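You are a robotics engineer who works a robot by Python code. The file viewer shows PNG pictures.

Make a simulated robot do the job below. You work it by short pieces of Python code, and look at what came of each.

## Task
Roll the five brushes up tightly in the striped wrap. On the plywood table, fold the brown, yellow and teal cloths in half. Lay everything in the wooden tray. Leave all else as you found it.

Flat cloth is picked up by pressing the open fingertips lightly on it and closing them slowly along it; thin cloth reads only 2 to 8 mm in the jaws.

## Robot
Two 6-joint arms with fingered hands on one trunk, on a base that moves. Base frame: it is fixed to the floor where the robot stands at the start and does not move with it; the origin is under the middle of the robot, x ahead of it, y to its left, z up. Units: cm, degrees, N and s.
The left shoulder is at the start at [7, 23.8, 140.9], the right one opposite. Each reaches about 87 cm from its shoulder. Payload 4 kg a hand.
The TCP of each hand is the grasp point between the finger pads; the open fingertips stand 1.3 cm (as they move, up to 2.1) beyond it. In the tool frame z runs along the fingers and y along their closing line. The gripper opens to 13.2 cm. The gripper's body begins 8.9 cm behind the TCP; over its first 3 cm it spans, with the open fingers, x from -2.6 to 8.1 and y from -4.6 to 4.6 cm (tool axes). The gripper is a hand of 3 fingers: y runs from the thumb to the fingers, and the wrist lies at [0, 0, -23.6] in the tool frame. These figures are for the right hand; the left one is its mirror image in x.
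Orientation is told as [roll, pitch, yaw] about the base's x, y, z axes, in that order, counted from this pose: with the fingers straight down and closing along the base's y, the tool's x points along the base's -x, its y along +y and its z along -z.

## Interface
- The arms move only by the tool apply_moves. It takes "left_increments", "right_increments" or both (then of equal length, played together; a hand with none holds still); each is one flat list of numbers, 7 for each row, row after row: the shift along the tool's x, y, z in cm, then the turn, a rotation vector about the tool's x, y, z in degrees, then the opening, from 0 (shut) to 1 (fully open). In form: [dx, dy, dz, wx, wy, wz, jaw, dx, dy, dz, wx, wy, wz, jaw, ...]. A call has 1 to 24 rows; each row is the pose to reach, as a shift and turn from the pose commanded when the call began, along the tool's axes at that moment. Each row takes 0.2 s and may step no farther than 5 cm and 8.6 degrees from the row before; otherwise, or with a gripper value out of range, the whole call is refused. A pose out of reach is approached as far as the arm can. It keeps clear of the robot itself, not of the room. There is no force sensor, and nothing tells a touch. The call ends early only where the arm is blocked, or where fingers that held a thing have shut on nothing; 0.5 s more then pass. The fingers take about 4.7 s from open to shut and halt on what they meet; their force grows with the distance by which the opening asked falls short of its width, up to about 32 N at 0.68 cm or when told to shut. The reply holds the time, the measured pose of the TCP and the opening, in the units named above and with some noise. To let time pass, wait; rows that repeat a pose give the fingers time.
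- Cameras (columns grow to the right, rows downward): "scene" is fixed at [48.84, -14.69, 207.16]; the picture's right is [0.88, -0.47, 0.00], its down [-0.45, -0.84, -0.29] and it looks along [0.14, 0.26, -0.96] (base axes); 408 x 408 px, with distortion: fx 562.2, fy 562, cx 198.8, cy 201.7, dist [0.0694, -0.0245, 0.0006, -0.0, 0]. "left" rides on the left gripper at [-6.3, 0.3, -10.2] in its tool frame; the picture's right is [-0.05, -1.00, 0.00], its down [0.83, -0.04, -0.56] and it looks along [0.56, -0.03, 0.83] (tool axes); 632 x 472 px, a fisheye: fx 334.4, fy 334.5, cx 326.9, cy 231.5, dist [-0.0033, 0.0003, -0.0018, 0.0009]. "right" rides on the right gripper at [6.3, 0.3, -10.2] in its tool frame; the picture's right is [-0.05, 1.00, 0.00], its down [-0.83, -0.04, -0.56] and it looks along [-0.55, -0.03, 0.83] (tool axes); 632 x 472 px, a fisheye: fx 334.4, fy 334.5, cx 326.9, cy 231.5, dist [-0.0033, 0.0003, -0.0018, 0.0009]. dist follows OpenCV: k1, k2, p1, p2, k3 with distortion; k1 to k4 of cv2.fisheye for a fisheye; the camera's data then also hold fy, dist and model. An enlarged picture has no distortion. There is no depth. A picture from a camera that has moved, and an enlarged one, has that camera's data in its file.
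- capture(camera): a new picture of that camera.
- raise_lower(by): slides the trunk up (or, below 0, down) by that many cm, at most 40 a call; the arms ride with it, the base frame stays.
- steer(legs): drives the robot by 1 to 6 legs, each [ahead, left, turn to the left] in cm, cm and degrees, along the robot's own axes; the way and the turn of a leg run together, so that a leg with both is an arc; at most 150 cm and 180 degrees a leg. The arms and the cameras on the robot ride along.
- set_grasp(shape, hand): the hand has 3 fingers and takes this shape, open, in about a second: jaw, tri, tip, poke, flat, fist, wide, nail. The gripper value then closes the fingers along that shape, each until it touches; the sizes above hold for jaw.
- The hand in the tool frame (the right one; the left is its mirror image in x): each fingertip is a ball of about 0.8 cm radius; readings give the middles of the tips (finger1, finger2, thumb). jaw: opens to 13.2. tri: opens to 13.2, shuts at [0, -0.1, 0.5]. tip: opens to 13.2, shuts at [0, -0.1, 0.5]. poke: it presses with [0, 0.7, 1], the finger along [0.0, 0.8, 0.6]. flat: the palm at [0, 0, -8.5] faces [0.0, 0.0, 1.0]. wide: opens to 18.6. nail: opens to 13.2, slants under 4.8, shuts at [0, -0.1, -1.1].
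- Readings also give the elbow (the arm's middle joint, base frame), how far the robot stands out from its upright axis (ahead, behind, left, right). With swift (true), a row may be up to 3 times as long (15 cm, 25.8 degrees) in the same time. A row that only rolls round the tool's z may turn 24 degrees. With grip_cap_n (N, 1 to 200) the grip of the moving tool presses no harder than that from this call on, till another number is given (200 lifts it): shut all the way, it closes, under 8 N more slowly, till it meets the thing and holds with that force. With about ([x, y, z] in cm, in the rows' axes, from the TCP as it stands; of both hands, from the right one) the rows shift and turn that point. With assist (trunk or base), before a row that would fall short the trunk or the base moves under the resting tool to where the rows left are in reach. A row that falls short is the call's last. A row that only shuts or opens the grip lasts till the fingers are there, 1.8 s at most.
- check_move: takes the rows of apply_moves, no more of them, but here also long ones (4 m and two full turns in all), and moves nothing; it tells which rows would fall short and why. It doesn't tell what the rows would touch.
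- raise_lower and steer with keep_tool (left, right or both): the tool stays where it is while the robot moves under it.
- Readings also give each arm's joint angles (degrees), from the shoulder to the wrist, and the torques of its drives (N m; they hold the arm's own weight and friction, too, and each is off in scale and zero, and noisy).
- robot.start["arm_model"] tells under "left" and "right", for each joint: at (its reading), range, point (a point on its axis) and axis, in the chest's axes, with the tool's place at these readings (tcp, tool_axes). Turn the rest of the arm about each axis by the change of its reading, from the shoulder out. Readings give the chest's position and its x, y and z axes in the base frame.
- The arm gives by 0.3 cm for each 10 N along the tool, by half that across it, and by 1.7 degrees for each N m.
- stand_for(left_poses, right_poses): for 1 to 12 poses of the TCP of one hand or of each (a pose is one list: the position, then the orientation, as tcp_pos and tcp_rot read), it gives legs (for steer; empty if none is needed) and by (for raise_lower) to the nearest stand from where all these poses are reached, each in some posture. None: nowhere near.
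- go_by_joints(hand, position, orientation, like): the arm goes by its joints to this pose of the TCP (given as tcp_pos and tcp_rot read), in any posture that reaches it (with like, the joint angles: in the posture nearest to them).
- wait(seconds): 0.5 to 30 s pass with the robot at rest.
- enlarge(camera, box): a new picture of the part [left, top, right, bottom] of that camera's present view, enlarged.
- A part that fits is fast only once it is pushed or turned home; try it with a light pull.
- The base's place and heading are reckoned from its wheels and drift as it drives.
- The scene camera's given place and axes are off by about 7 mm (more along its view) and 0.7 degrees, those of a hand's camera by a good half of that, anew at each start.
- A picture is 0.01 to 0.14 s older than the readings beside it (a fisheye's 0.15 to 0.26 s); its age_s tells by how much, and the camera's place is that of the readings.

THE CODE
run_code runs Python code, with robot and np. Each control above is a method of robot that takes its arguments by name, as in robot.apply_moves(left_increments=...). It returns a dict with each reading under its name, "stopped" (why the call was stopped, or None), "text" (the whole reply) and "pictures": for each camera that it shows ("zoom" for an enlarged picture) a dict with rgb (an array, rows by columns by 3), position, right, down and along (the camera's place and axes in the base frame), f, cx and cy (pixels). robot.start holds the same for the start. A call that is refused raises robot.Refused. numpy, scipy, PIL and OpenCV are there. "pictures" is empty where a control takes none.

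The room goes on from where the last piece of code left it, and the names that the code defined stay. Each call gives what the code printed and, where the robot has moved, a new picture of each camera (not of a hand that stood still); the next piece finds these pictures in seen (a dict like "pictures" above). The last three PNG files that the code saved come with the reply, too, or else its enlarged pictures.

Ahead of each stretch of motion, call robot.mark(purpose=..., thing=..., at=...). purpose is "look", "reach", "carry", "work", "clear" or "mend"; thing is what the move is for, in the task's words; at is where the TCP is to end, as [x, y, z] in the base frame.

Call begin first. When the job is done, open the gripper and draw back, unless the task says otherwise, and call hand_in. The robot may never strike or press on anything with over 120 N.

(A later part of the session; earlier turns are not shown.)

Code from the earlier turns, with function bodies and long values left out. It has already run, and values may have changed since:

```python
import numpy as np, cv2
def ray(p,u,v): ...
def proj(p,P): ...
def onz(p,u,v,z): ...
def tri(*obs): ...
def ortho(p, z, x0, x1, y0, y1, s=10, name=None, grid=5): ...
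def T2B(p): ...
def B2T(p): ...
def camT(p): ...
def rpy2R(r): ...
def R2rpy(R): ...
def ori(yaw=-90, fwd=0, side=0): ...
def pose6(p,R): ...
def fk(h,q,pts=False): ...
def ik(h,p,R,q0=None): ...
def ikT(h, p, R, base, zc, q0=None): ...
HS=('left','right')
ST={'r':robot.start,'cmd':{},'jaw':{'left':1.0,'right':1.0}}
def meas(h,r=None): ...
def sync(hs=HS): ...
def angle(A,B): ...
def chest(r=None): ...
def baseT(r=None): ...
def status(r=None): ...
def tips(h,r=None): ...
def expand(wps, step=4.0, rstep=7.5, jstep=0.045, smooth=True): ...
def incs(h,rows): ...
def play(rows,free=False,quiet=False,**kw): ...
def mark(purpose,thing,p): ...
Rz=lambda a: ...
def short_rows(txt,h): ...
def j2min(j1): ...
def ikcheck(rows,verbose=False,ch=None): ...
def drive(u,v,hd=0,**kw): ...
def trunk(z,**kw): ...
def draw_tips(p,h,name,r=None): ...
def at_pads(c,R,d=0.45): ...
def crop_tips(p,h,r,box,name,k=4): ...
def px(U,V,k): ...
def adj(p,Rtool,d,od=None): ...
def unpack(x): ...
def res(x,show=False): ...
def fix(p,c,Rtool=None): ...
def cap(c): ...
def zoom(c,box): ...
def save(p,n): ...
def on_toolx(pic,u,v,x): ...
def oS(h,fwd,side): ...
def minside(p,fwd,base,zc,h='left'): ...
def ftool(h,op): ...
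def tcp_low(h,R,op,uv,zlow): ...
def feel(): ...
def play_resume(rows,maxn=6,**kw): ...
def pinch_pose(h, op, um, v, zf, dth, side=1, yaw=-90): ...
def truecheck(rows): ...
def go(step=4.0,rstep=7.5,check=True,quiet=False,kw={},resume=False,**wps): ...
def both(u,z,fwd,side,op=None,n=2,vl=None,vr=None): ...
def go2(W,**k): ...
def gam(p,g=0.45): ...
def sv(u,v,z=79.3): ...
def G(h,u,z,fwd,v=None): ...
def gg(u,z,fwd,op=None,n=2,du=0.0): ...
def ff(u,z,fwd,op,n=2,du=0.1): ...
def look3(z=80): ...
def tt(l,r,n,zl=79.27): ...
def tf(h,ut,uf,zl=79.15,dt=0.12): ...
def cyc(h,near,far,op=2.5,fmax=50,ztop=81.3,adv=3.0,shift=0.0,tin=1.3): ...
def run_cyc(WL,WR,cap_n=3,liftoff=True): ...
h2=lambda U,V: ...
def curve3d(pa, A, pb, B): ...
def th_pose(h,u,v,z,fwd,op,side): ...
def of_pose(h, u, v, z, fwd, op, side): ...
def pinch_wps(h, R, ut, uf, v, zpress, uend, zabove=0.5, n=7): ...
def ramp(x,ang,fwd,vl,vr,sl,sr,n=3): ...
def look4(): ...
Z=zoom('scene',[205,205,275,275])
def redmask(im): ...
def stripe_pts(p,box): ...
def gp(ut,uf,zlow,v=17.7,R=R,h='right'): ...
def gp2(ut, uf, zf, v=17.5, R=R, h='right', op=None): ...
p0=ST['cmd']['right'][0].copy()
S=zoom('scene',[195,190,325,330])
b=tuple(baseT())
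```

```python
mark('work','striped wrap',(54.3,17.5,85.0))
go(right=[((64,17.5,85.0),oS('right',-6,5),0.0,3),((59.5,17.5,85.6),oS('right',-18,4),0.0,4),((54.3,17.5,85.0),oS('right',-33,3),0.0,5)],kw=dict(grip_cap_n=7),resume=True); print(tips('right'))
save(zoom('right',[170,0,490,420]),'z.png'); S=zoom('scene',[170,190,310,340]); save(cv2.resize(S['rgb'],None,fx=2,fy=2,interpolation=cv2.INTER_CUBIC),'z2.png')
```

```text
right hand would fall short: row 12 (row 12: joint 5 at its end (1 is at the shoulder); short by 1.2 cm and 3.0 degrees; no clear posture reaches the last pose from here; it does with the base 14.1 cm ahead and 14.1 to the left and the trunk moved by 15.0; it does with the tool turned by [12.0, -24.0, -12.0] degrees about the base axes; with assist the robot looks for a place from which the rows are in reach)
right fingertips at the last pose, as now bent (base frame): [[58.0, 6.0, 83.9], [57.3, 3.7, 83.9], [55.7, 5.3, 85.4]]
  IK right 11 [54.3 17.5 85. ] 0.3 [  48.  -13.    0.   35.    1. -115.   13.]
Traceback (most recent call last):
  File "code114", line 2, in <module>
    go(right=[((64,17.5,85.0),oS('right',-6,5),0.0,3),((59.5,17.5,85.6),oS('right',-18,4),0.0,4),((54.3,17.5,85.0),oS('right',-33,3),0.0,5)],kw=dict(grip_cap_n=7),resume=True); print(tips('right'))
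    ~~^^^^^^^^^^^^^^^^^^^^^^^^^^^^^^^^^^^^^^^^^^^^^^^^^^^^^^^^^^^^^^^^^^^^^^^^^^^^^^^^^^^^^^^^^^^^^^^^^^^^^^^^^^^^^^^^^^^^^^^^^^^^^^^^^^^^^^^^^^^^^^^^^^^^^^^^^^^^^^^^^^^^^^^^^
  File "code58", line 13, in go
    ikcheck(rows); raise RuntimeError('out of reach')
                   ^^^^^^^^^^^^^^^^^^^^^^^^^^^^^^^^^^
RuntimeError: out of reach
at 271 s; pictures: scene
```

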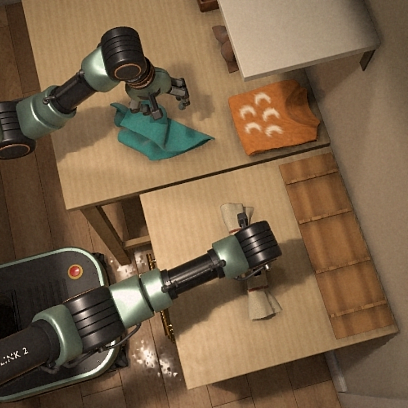

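```python
go(right=[((64,17.5,85.0),oS('right',-6,5),0.0,3),((60,17.5,85.4),oS('right',-18,4),0.0,4),((56.2,17.5,84.6),oS('right',-30,3),0.0,5)],kw=dict(grip_cap_n=7),resume=True); print(tips('right'))
save(zoom('right',[170,0,490,420]),'z.png'); S=zoom('scene',[170,190,310,340]); save(cv2.resize(S['rgb'],None,fx=2,fy=2,interpolation=cv2.INTER_CUBIC),'z2.png')
```

```text
t 275.5 stopped None base [ 4.69 26.47  0.1 ] chest z 130.11
  left p [57.75 51.94 95.95] err [ 0.03 -0.   -0.02] ang 0.0 open 4.9 q [  19.    4.    0.  111.    4. -115.    1.]
  right p [56.25 17.42 84.58] err [ 0.05 -0.08 -0.02] ang 0.3 open 1.06 q [  48.  -13.    0.   36.    0. -113.   13.]
[[57.23 18.62 83.62]
 [56.92 16.27 83.6 ]
 [55.   17.49 84.98]]
at 276 s; pictures: scene, right, z.png, z2.png
```

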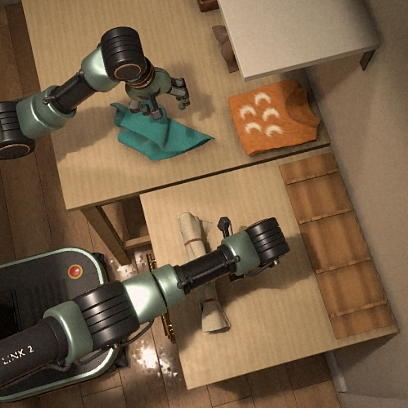

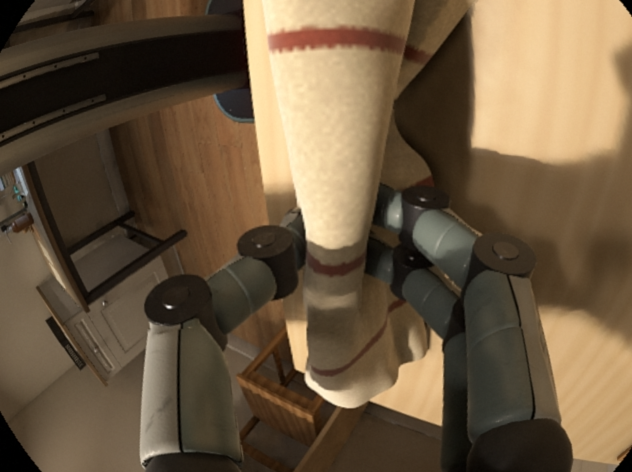

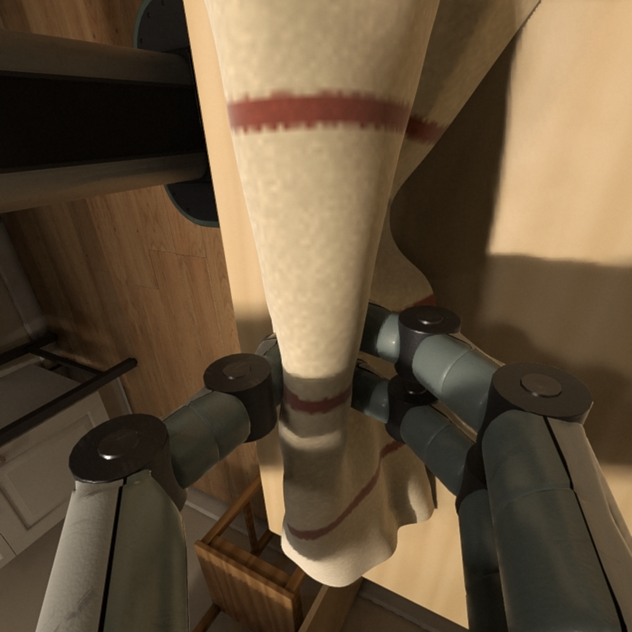

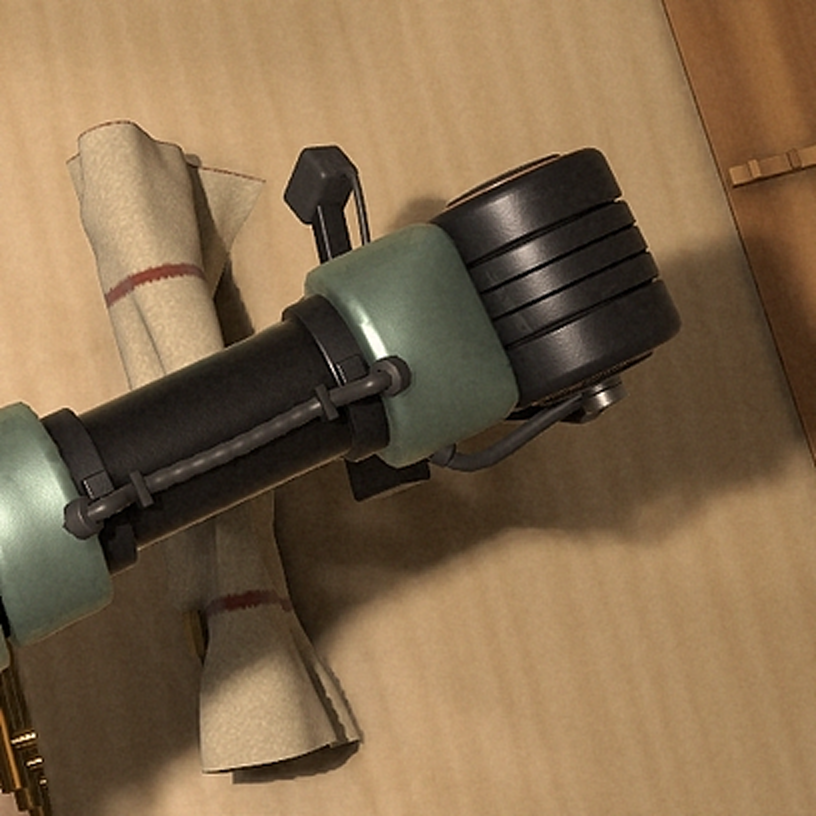

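```python
S=zoom('scene',[185,280,245,340]); a=gam(S['rgb']) if False else S['rgb']
save(cv2.resize((255*(a/255.)**0.65).astype(np.uint8),None,fx=2,fy=2,interpolation=cv2.INTER_CUBIC),'z2.png')
S2=zoom('scene',[170,203,230,263]); save(cv2.resize(S2['rgb'],None,fx=2,fy=2,interpolation=cv2.INTER_CUBIC),'z3.png')
save(zoom('right',[280,280,440,440]),'z.png'); status()
```

```text
t 275.5 stopped None base [ 4.69 26.47  0.1 ] chest z 130.11
  left p [57.75 51.94 95.95] err [ 0.03 -0.   -0.02] ang 0.0 open 4.9 q [  19.    4.    0.  111.    4. -115.    1.]
  right p [56.25 17.42 84.58] err [ 0.05 -0.08 -0.02] ang 0.3 open 1.06 q [  48.  -13.    0.   36.    0. -113.   13.]
at 276 s; pictures: z2.png, z3.png, z.png
```

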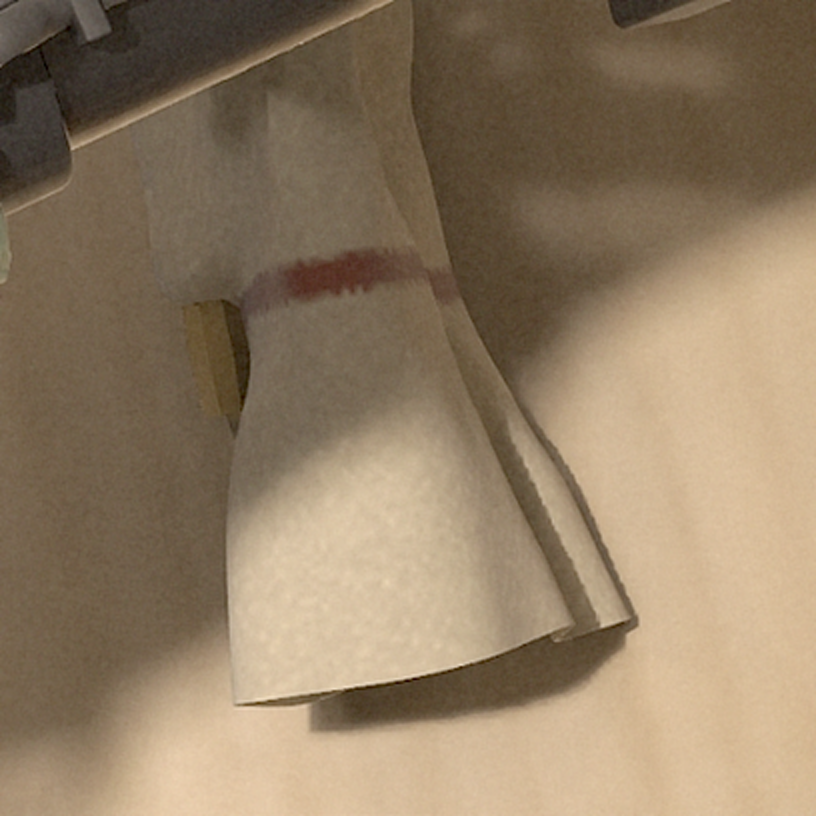

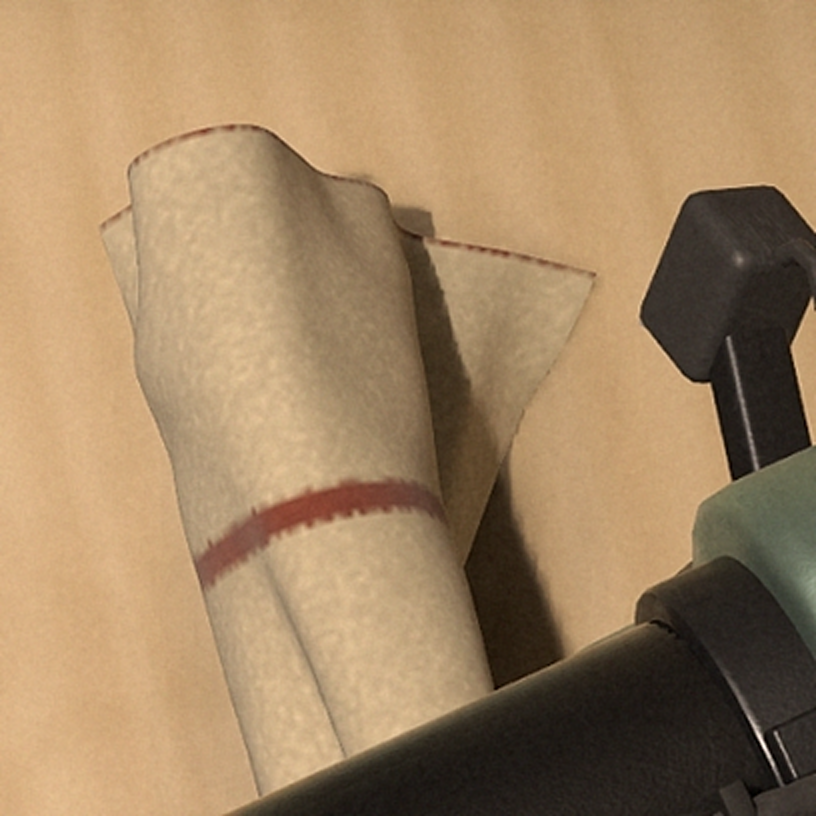

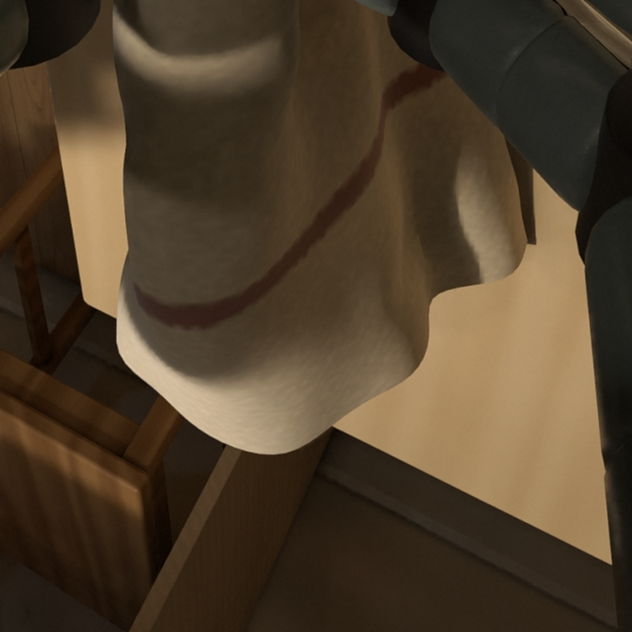

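```python
go(right=[((57.6,17.5,87.6),oS('right',-22,3),0.0,4)],kw=dict(grip_cap_n=7),resume=True); print(tips('right'))
save(zoom('right',[170,0,490,420]),'z.png'); S=zoom('scene',[170,190,310,340]); save(cv2.resize(S['rgb'],None,fx=2,fy=2,interpolation=cv2.INTER_CUBIC),'z2.png')
```

```text
right hand would fall short: row 3, 4 (row 3: joint 5 at its end (1 is at the shoulder); short by 0.7 cm and 2.0 degrees; the last pose is in reach with the trunk moved by 5.0 cm; with assist the robot looks for a place from which the rows are in reach)
right fingertips at the last pose, as now bent (base frame): [[61.4, 5.2, 86.7], [60.6, 2.9, 86.7], [58.9, 4.5, 87.8]]
  IK right 2 [57.25 17.5  86.85] 0.32 [  45.  -14.    0.   46.   -2. -115.   12.]
  IK right 3 [57.6 17.5 87.6] 0.64 [  44.  -14.    0.   49.   -3. -115.   12.]
Traceback (most recent call last):
  File "code117", line 1, in <module>
    go(right=[((57.6,17.5,87.6),oS('right',-22,3),0.0,4)],kw=dict(grip_cap_n=7),resume=True); print(tips('right'))
    ~~^^^^^^^^^^^^^^^^^^^^^^^^^^^^^^^^^^^^^^^^^^^^^^^^^^^^^^^^^^^^^^^^^^^^^^^^^^^^^^^^^^^^^^
  File "code58", line 13, in go
    ikcheck(rows); raise RuntimeError('out of reach')
                   ^^^^^^^^^^^^^^^^^^^^^^^^^^^^^^^^^^
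RuntimeError: out of reach
at 276 s; pictures: scene
```

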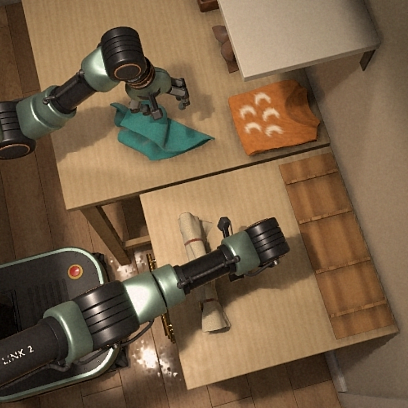

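```python
go(right=[((57.6,17.5,87.6),oS('right',-18,3),0.0,4)],kw=dict(grip_cap_n=7),resume=True); print(tips('right'))
save(zoom('right',[170,0,490,420]),'z.png'); S=zoom('scene',[170,190,310,340]); save(cv2.resize(S['rgb'],None,fx=2,fy=2,interpolation=cv2.INTER_CUBIC),'z2.png')
```

```text
right hand would fall short: row 3, 4 (row 3: joint 5 at its end (1 is at the shoulder); short by 0.9 cm and 3.0 degrees; the last pose is in reach with the trunk moved by 5.0 cm; with assist the robot looks for a place from which the rows are in reach)
right fingertips at the last pose, as now bent (base frame): [[61.4, 5.2, 86.8], [60.7, 2.9, 86.7], [58.9, 4.5, 87.7]]
  IK right 2 [57.25 17.5  86.85] 0.43 [  41.  -15.    0.   53.   -4. -115.   11.]
  IK right 3 [57.6 17.5 87.6] 0.64 [  40.  -15.    0.   57.   -6. -115.   11.]
Traceback (most recent call last):
  File "code118", line 1, in <module>
    go(right=[((57.6,17.5,87.6),oS('right',-18,3),0.0,4)],kw=dict(grip_cap_n=7),resume=True); print(tips('right'))
    ~~^^^^^^^^^^^^^^^^^^^^^^^^^^^^^^^^^^^^^^^^^^^^^^^^^^^^^^^^^^^^^^^^^^^^^^^^^^^^^^^^^^^^^^
  File "code58", line 13, in go
    ikcheck(rows); raise RuntimeError('out of reach')
                   ^^^^^^^^^^^^^^^^^^^^^^^^^^^^^^^^^^
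RuntimeError: out of reach
at 276 s; pictures: scene
```

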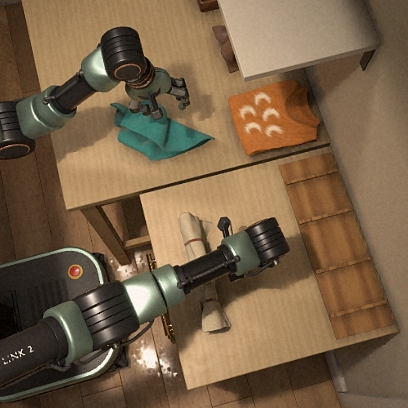

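```python
trunk(133.1); print(tips('right'))
save(zoom('right',[170,0,490,420]),'z.png'); S=zoom('scene',[170,190,310,340]); save(cv2.resize(S['rgb'],None,fx=2,fy=2,interpolation=cv2.INTER_CUBIC),'z2.png')
```

```text
t 276.7 stopped None base [ 4.69 26.47  0.1 ] chest z 133.09
  left p [57.78 51.92 98.88] err [0. 0. 0.] ang 0.0 open 4.9 q [  19.    4.    0.  111.    4. -115.    1.]
  right p [56.34 17.49 87.51] err [0. 0. 0.] ang 0.0 open 1.06 q [  48.  -13.    0.   35.    0. -112.   13.]
[[57.31 18.69 86.55]
 [57.01 16.33 86.53]
 [55.24 17.61 87.78]]
at 277 s; pictures: scene, right, left, z.png, z2.png
```

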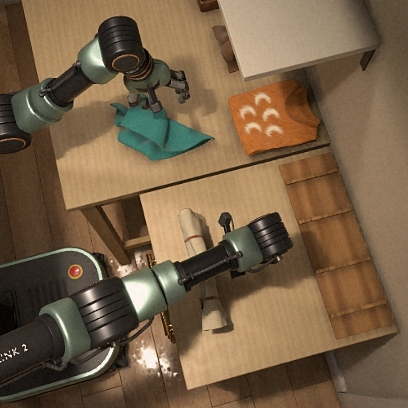

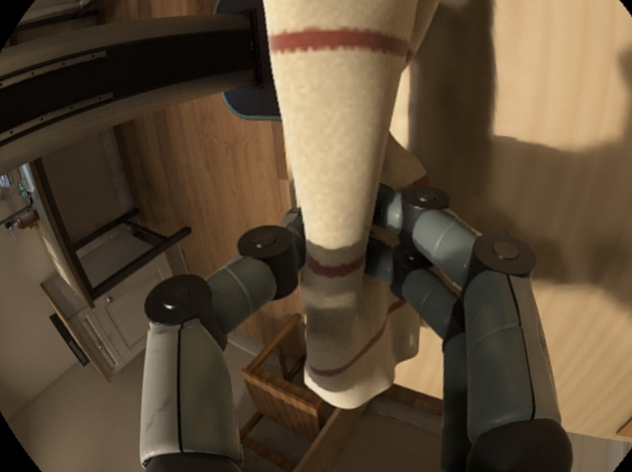

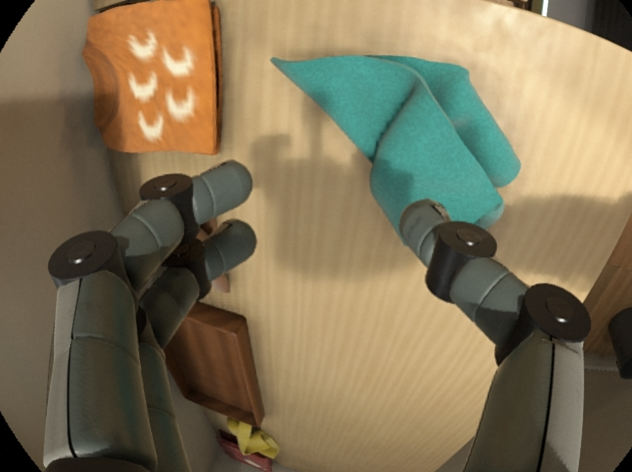

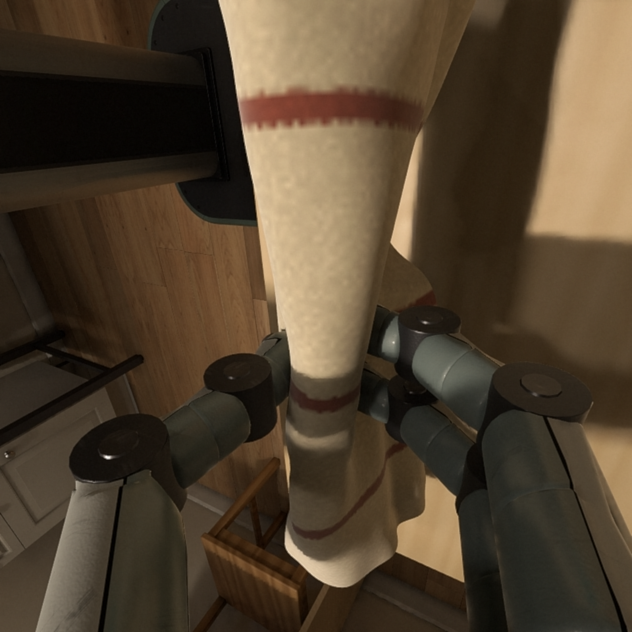

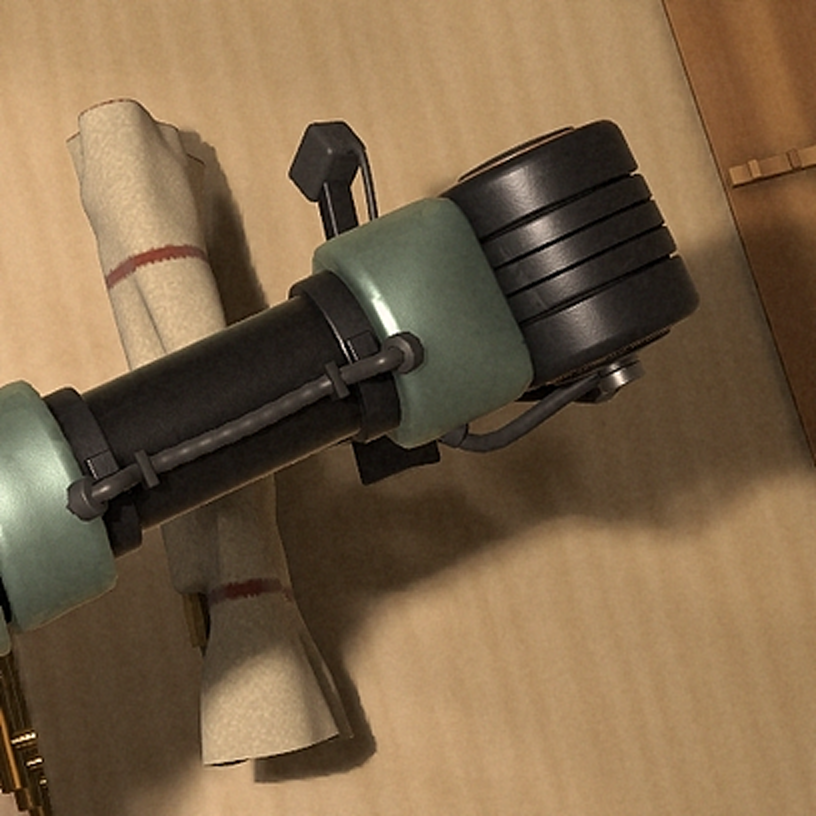

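```python
mark('work','striped wrap',(62.8,17.5,81.4))
go(right=[((55.8,17.5,85.2),oS('right',-27,3),0.0,3),((57.8,17.5,84.2),oS('right',-22,3),0.0,3),((60.0,17.5,83.3),oS('right',-16,3),0.0,3),((61.7,17.5,82.3),oS('right',-11,3),0.0,3),((62.9,17.5,81.4),oS('right',-7,3),0.0,3)],kw=dict(grip_cap_n=7),resume=True); print(tips('right'))
save(zoom('right',[170,0,490,420]),'z.png'); S=zoom('scene',[170,190,310,340]); save(cv2.resize(S['rgb'],None,fx=2,fy=2,interpolation=cv2.INTER_CUBIC),'z2.png')
```

```text
t 280.2 stopped None base [ 4.69 26.47  0.1 ] chest z 133.09
  left p [57.77 51.98 98.93] err [-0.01  0.06  0.05] ang 0.0 open 4.9 q [  19.    4.    0.  111.    4. -115.    1.]
  right p [62.85 17.51 81.52] err [-0.05  0.01  0.12] ang 0.2 open 1.03 q [ 42. -13.   0.  40.  -6. -89.  10.]
[[64.02 18.76 81.01]
 [63.89 16.33 80.94]
 [61.74 17.64 81.34]]
at 280 s; pictures: scene, right, z.png, z2.png
```

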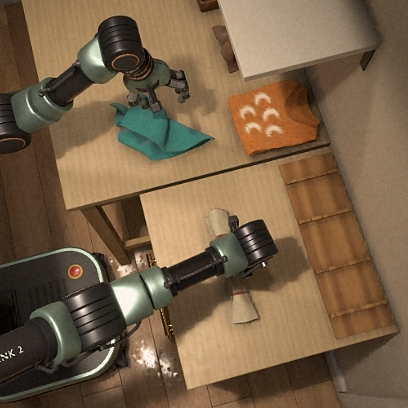

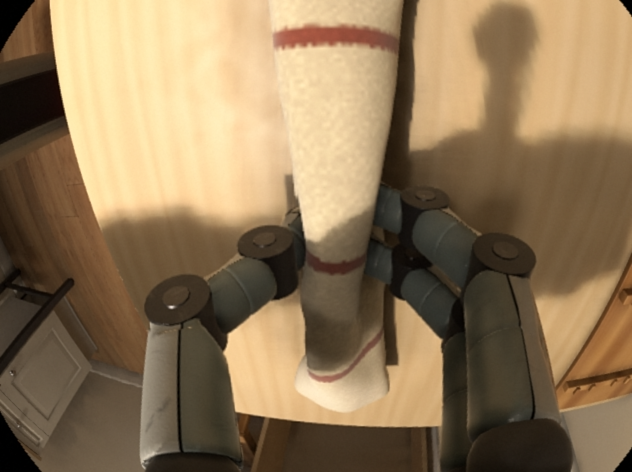

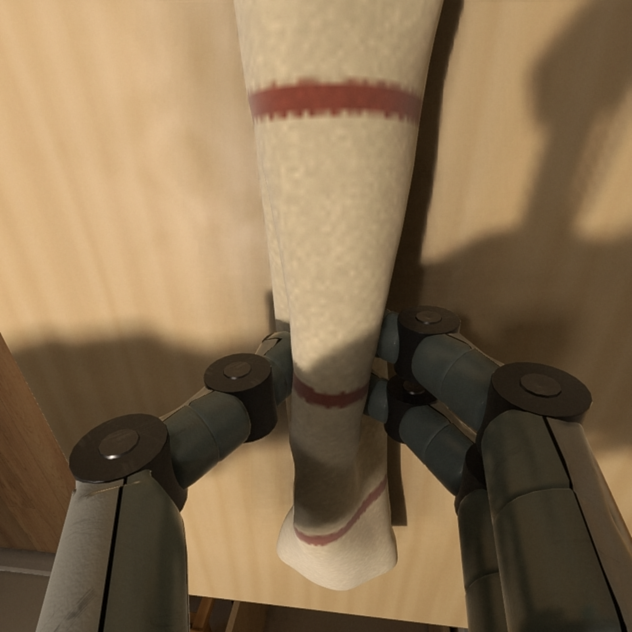

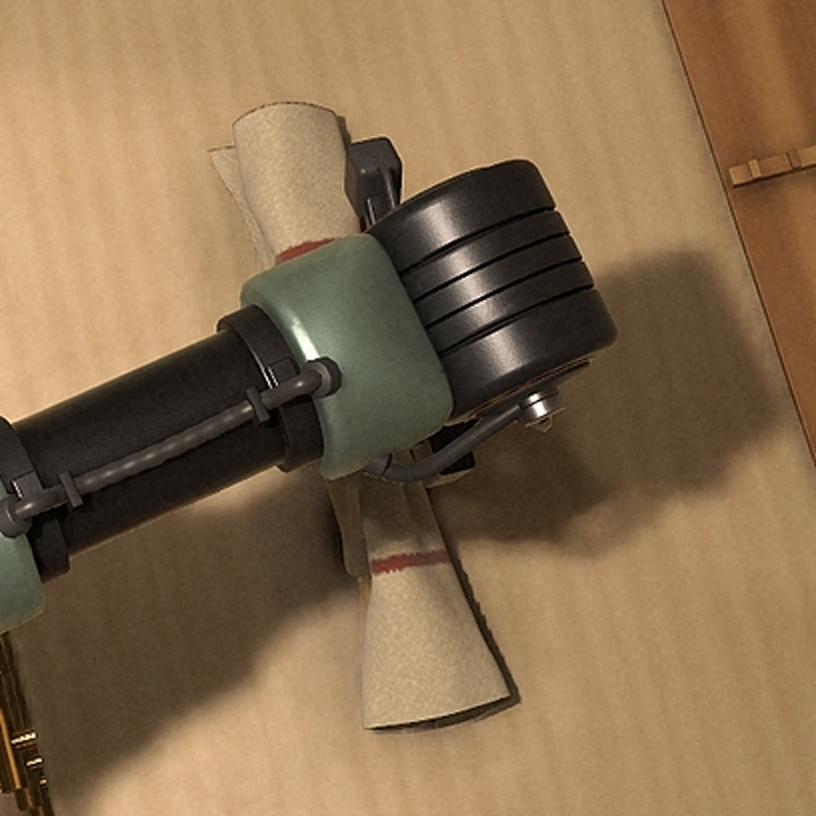

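```python
mark('clear','striped wrap',(63,17.5,81.6))
go(right=[((63.1,17.5,81.4),oS('right',-5,3),2.2,4),((63.2,17.5,81.4),oS('right',-3,3),4.6,5)],kw=dict(grip_cap_n=7),resume=True); print(tips('right'))
save(zoom('right',[170,0,490,420]),'z.png'); S=zoom('scene',[170,190,310,340]); save(cv2.resize(S['rgb'],None,fx=2,fy=2,interpolation=cv2.INTER_CUBIC),'z2.png')
```

```text
t 282.6 stopped None base [ 4.69 26.47  0.1 ] chest z 133.1
  left p [57.75 51.99 98.94] err [-0.04  0.06  0.06] ang 0.0 open 4.9 q [  19.    4.    0.  111.    4. -115.    1.]
  right p [63.05 17.44 81.47] err [-0.15 -0.06  0.07] ang 0.2 open 4.54 q [ 37. -14.   0.  48.  -8. -89.   9.]
[[66.15 18.73 80.81]
 [66.13 16.25 80.64]
 [59.82 17.39 81.28]]
at 283 s; pictures: scene, right, z.png, z2.png
```

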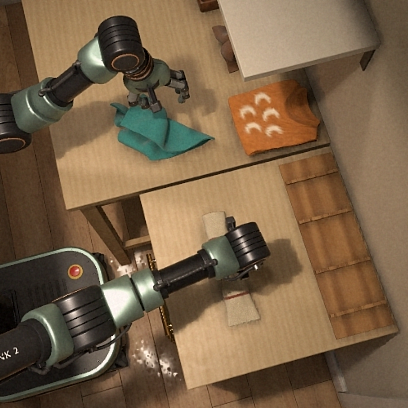

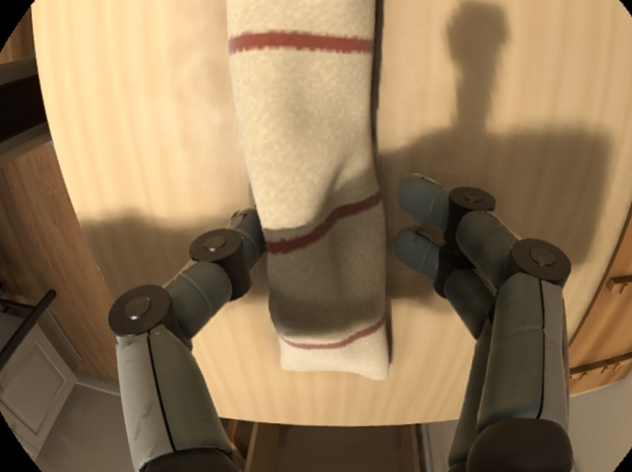

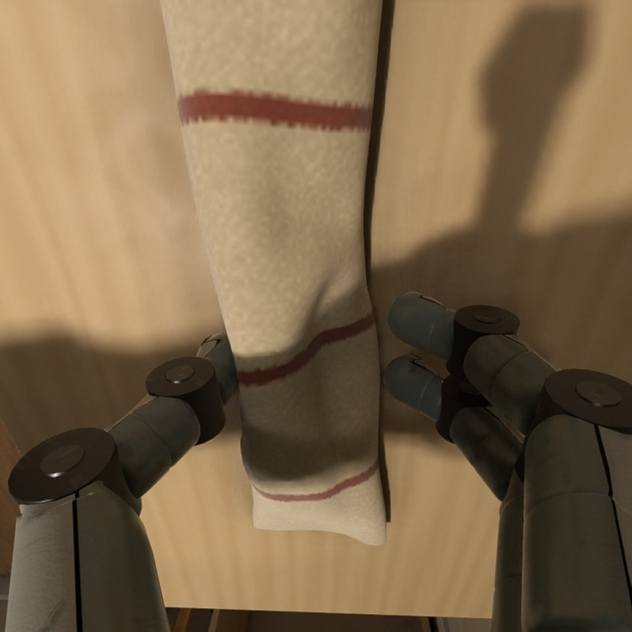

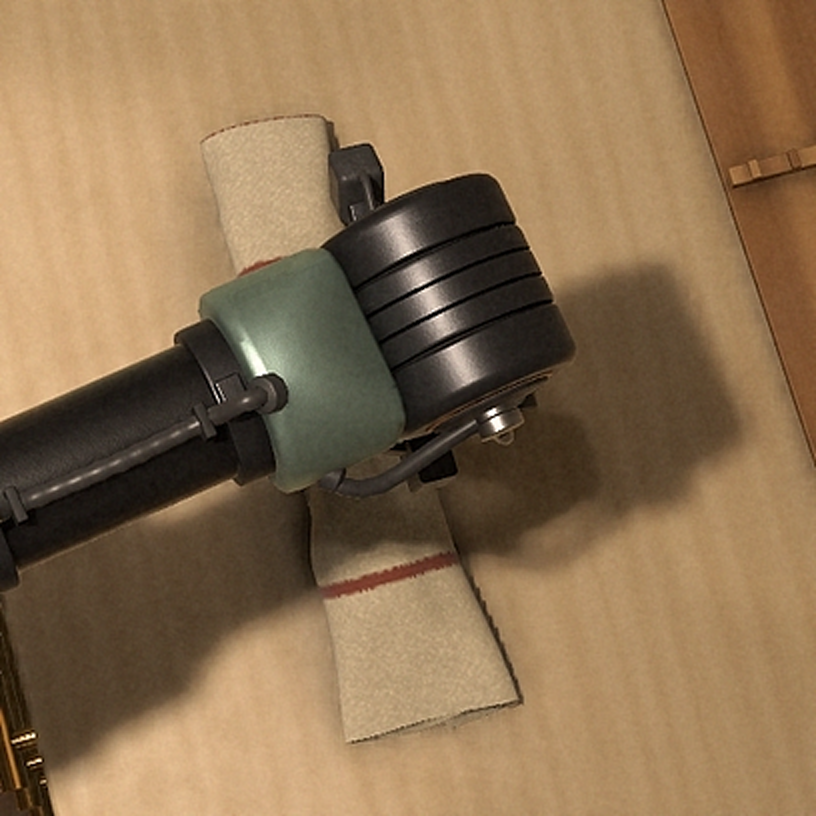

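```python
go(right=[((63.0,17.5,82.2),oS('right',-2,3),5.6,3),((62.8,17.5,86),oS('right',0,5),5.6,2),((60,19.5,89),oS('right',5,14),5.0,2)],kw=dict(grip_cap_n=8))
mark('reach','teal cloth',(58,42,89))
drive(3.0,49,0)
Z=zoom('right',[230,230,450,450]); save(Z,'z.png'); S=zoom('scene',[170,190,310,340]); ortho(S,80.5,52,72,0,35,s=26,name='o3.png',grid=2)
```

```text
right hand would fall short: row 4, 5, 6, 7 (row 4: the arm would meet the robot's body; short by 0.6 cm and 0.0 degrees; no clear posture reaches the last pose from here; it does with the base 7.1 cm ahead and 7.1 to the left; it does with the tool turned by [3.0, 14.0, 4.0] degrees about the base axes; with assist the robot looks for a place from which the rows are in reach)
right fingertips at the last pose, as now bent (base frame): [[66.1, 6.3, 89.1], [65.6, 4.0, 88.5], [59.7, 6.5, 88.4]]
  IK right 4 [62.8 17.5 86. ] 0.0 [ 33. -15.   0.  63.  -7. -96.   7.]
  IK right 5 [61.4 18.5 87.5] 0.0 [ 28. -15.   0.  73.  -5. -98.   6.]
  IK right 6 [60.  19.5 89. ] 0.0 [  23.  -16.    0.   82.   -1. -100.    5.]
Traceback (most recent call last):
  File "code122", line 1, in <module>
    go(right=[((63.0,17.5,82.2),oS('right',-2,3),5.6,3),((62.8,17.5,86),oS('right',0,5),5.6,2),((60,19.5,89),oS('right',5,14),5.0,2)],kw=dict(grip_cap_n=8))
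    ~~^^^^^^^^^^^^^^^^^^^^^^^^^^^^^^^^^^^^^^^^^^^^^^^^^^^^^^^^^^^^^^^^^^^^^^^^^^^^^^^^^^^^^^^^^^^^^^^^^^^^^^^^^^^^^^^^^^^^^^^^^^^^^^^^^^^^^^^^^^^^^^^^^^^^^^
  File "code58", line 13, in go
    ikcheck(rows); raise RuntimeError('out of reach')
                   ^^^^^^^^^^^^^^^^^^^^^^^^^^^^^^^^^^
RuntimeError: out of reach
at 283 s; pictures: scene
```

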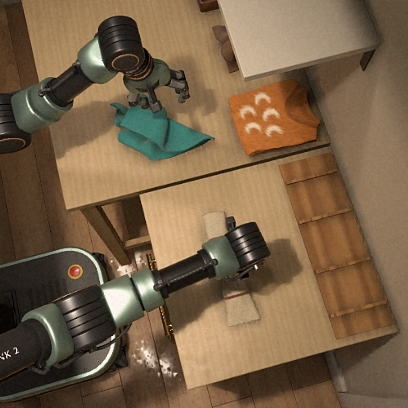

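```python
mark('clear','striped wrap',(61,14,88))
go(right=[((63.0,17.4,82.2),oS('right',-2,4),5.6,3),((62.8,16.8,86),oS('right',0,7),5.6,2),((60,14,88.5),oS('right',5,8),5.0,2)],kw=dict(grip_cap_n=8))
mark('reach','teal cloth',(58,44,88.5))
drive(2.0,55,0)
Z=zoom('right',[250,260,450,460]); save(Z,'z.png'); S=zoom('scene',[170,190,310,340]); ortho(S,80.5,52,72,0,35,s=26,name='o3.png',grid=2)
```

```text
right hand would fall short: row 6, 7 (row 6: the arm would meet the robot's body; short by 1.0 cm and 1.0 degrees; the last pose is in reach with the trunk moved by 10.0 cm; with assist the robot looks for a place from which the rows are in reach)
right fingertips at the last pose, as now bent (base frame): [[64.8, 0.9, 88.5], [64.3, -1.4, 88.1], [58.4, 1.1, 87.9]]
  IK right 5 [61.4  15.4  87.25] 0.0 [ 27. -13.   0.  75.  -4. -99.   5.]
  IK right 6 [60.  14.  88.5] 0.0 [  23.  -12.    0.   84.   -3. -102.    3.]
Traceback (most recent call last):
  File "code123", line 2, in <module>
    go(right=[((63.0,17.4,82.2),oS('right',-2,4),5.6,3),((62.8,16.8,86),oS('right',0,7),5.6,2),((60,14,88.5),oS('right',5,8),5.0,2)],kw=dict(grip_cap_n=8))
    ~~^^^^^^^^^^^^^^^^^^^^^^^^^^^^^^^^^^^^^^^^^^^^^^^^^^^^^^^^^^^^^^^^^^^^^^^^^^^^^^^^^^^^^^^^^^^^^^^^^^^^^^^^^^^^^^^^^^^^^^^^^^^^^^^^^^^^^^^^^^^^^^^^^^^^^
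  File "code58", line 13, in go
    ikcheck(rows); raise RuntimeError('out of reach')
                   ^^^^^^^^^^^^^^^^^^^^^^^^^^^^^^^^^^
RuntimeError: out of reach
at 283 s; pictures: scene
```

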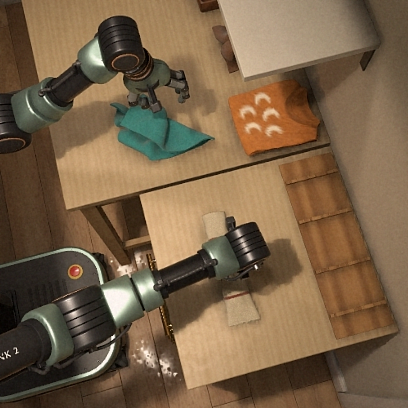

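```python
mark('clear','striped wrap',(59,9,88.5))
go(right=[((63.0,17.4,82.2),oS('right',-2,4),5.6,3),((62.8,16.5,86),oS('right',0,7),5.6,2),((59,9,88.5),oS('right',5,6),5.0,2)],kw=dict(grip_cap_n=8))
S=zoom('scene',[170,190,310,340]); ortho(S,80.5,52,72,0,35,s=26,name='o3.png',grid=2)
S=zoom('scene',[95,70,235,180]); ortho(S,79,38,74,40,76,s=24,name='o4.png',grid=2)
save(zoom('left',[250,20,550,290]),'z.png')
```

```text
t 285.1 stopped None base [ 4.69 26.47  0.1 ] chest z 133.1
  left p [57.79 51.99 98.92] err [0.   0.07 0.04] ang 0.0 open 4.9 q [  19.    4.    0.  111.    4. -115.    1.]
  right p [58.91  8.95 88.63] err [-0.09 -0.05  0.13] ang 0.1 open 5.02 q [  20.   -6.    0.   90.    0. -105.    2.]
at 285 s; pictures: scene, right, o3.png, o4.png, z.png
```

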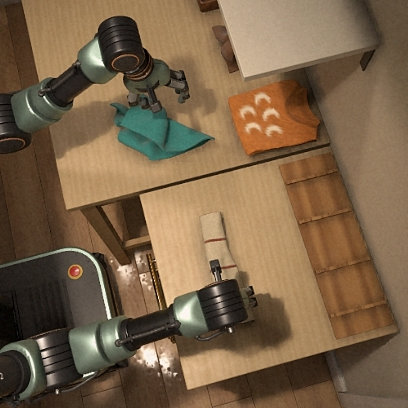

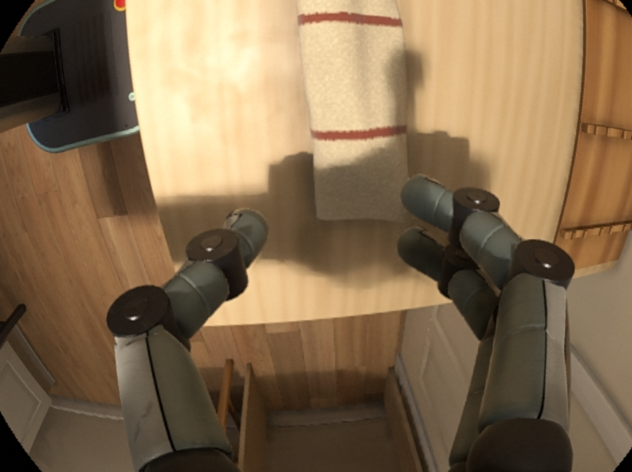

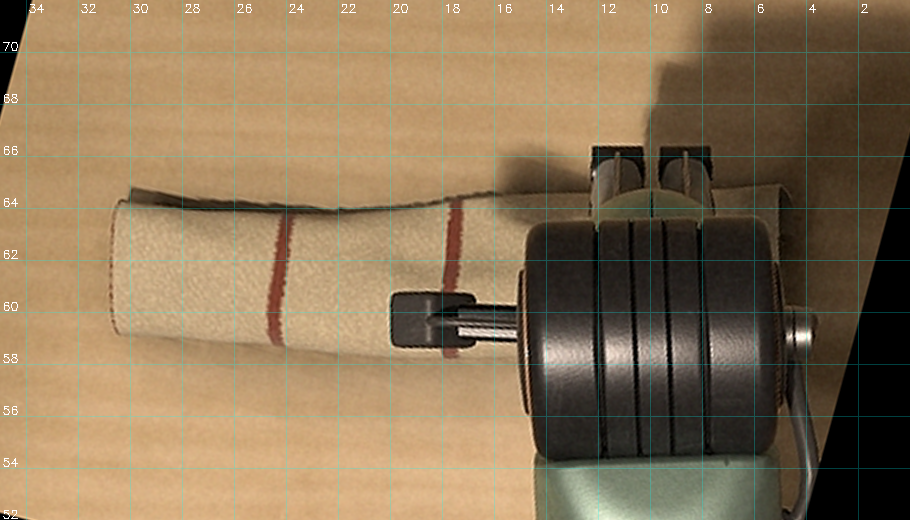

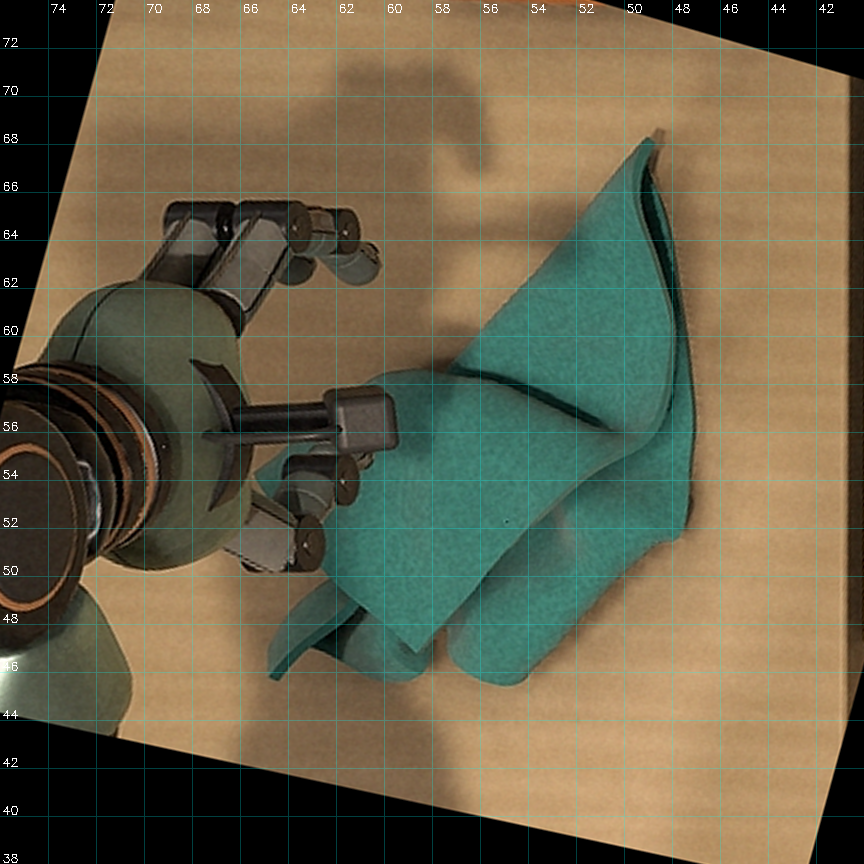

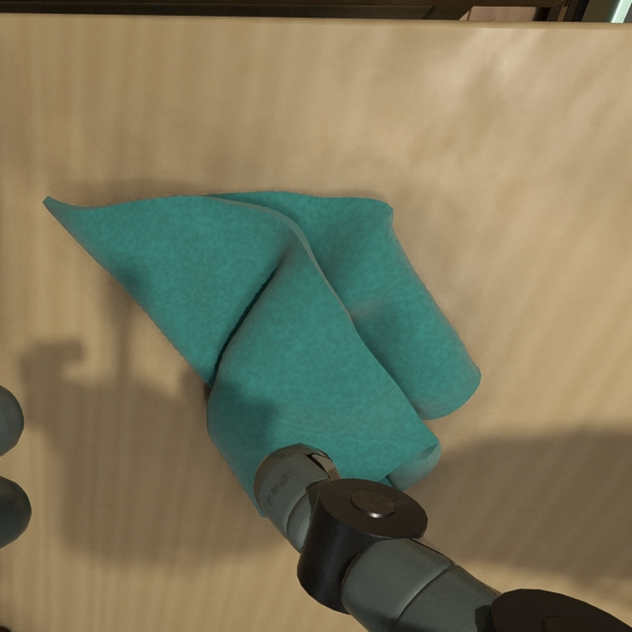

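```python
Z=zoom('left',[140,270,340,470]); save(Z,'z.png')
ortho(Z,78.3,60,100,80,160,s=12,name='o3.png',grid=5)
S=zoom('scene',[170,0,270,100]); save(cv2.resize(S['rgb'],None,fx=2,fy=2,interpolation=cv2.INTER_CUBIC),'z2.png'); print(Z['position'])
```

```text
[ 55.67  46.17 107.89]
at 285 s; pictures: z.png, o3.png, z2.png
```

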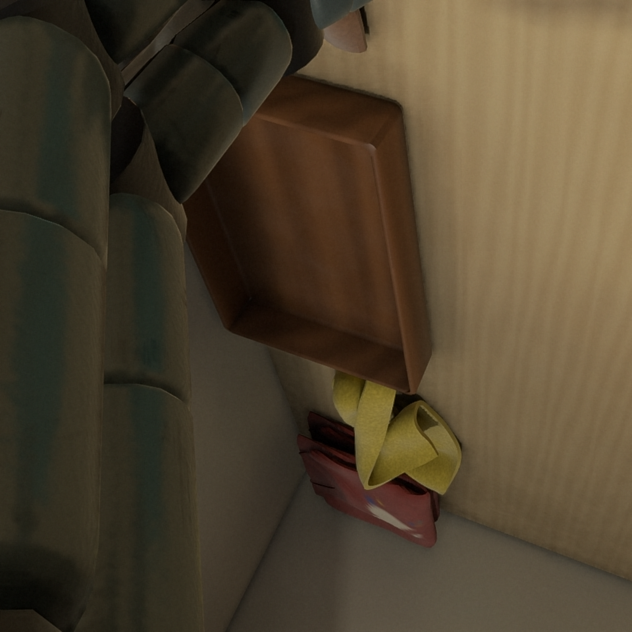

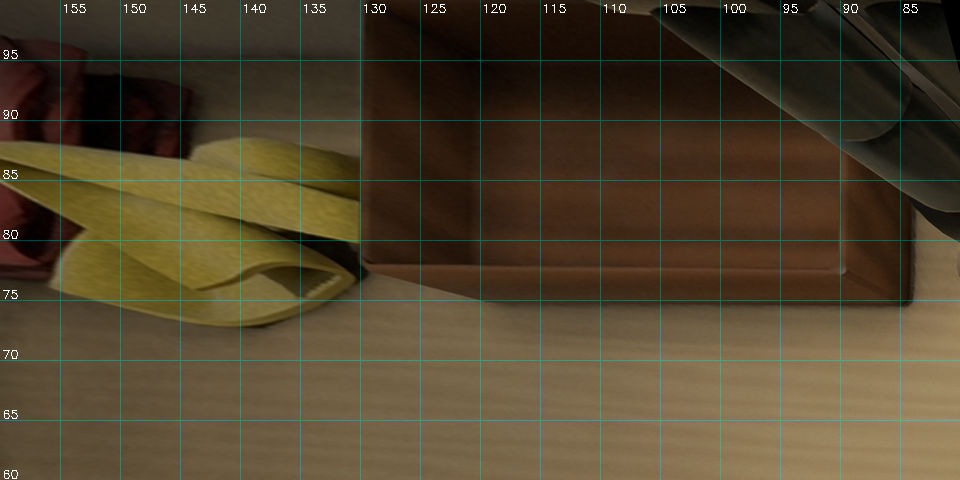

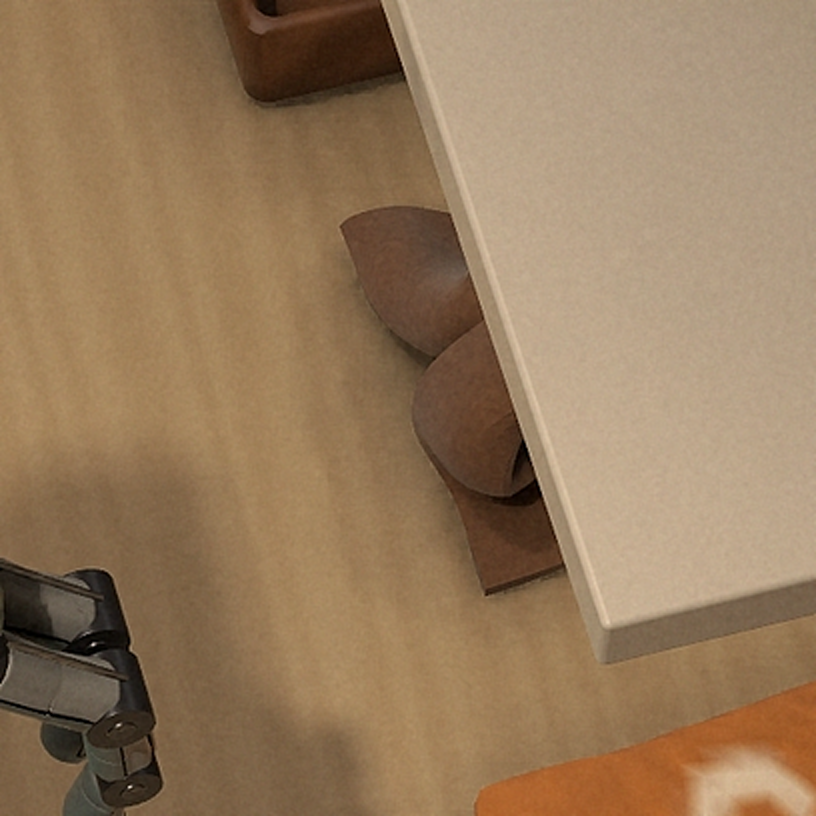

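```python
S=zoom('scene',[105,80,220,170]); save(cv2.resize(S['rgb'],None,fx=2.5,fy=2.5,interpolation=cv2.INTER_CUBIC),'z2.png')
Z=zoom('left',[255,30,535,270]); save(cv2.resize(Z['rgb'],None,fx=1.6,fy=1.6,interpolation=cv2.INTER_CUBIC),'z.png')
print(S['rgb'].shape,Z['rgb'].shape)
for h in HS: print(h,[j['range'] for j in robot.start['arm_model'][h]['joints']] if 'joints' in robot.start['arm_model'][h] else robot.start['arm_model'][h].keys())
```

```text
(408, 408, 3) (632, 632, 3)
left dict_keys(['at', 'range', 'point', 'axis', 'slides', 'tcp', 'tool_axes'])
right dict_keys(['at', 'range', 'point', 'axis', 'slides', 'tcp', 'tool_axes'])
at 285 s; pictures: z2.png, z.png
```

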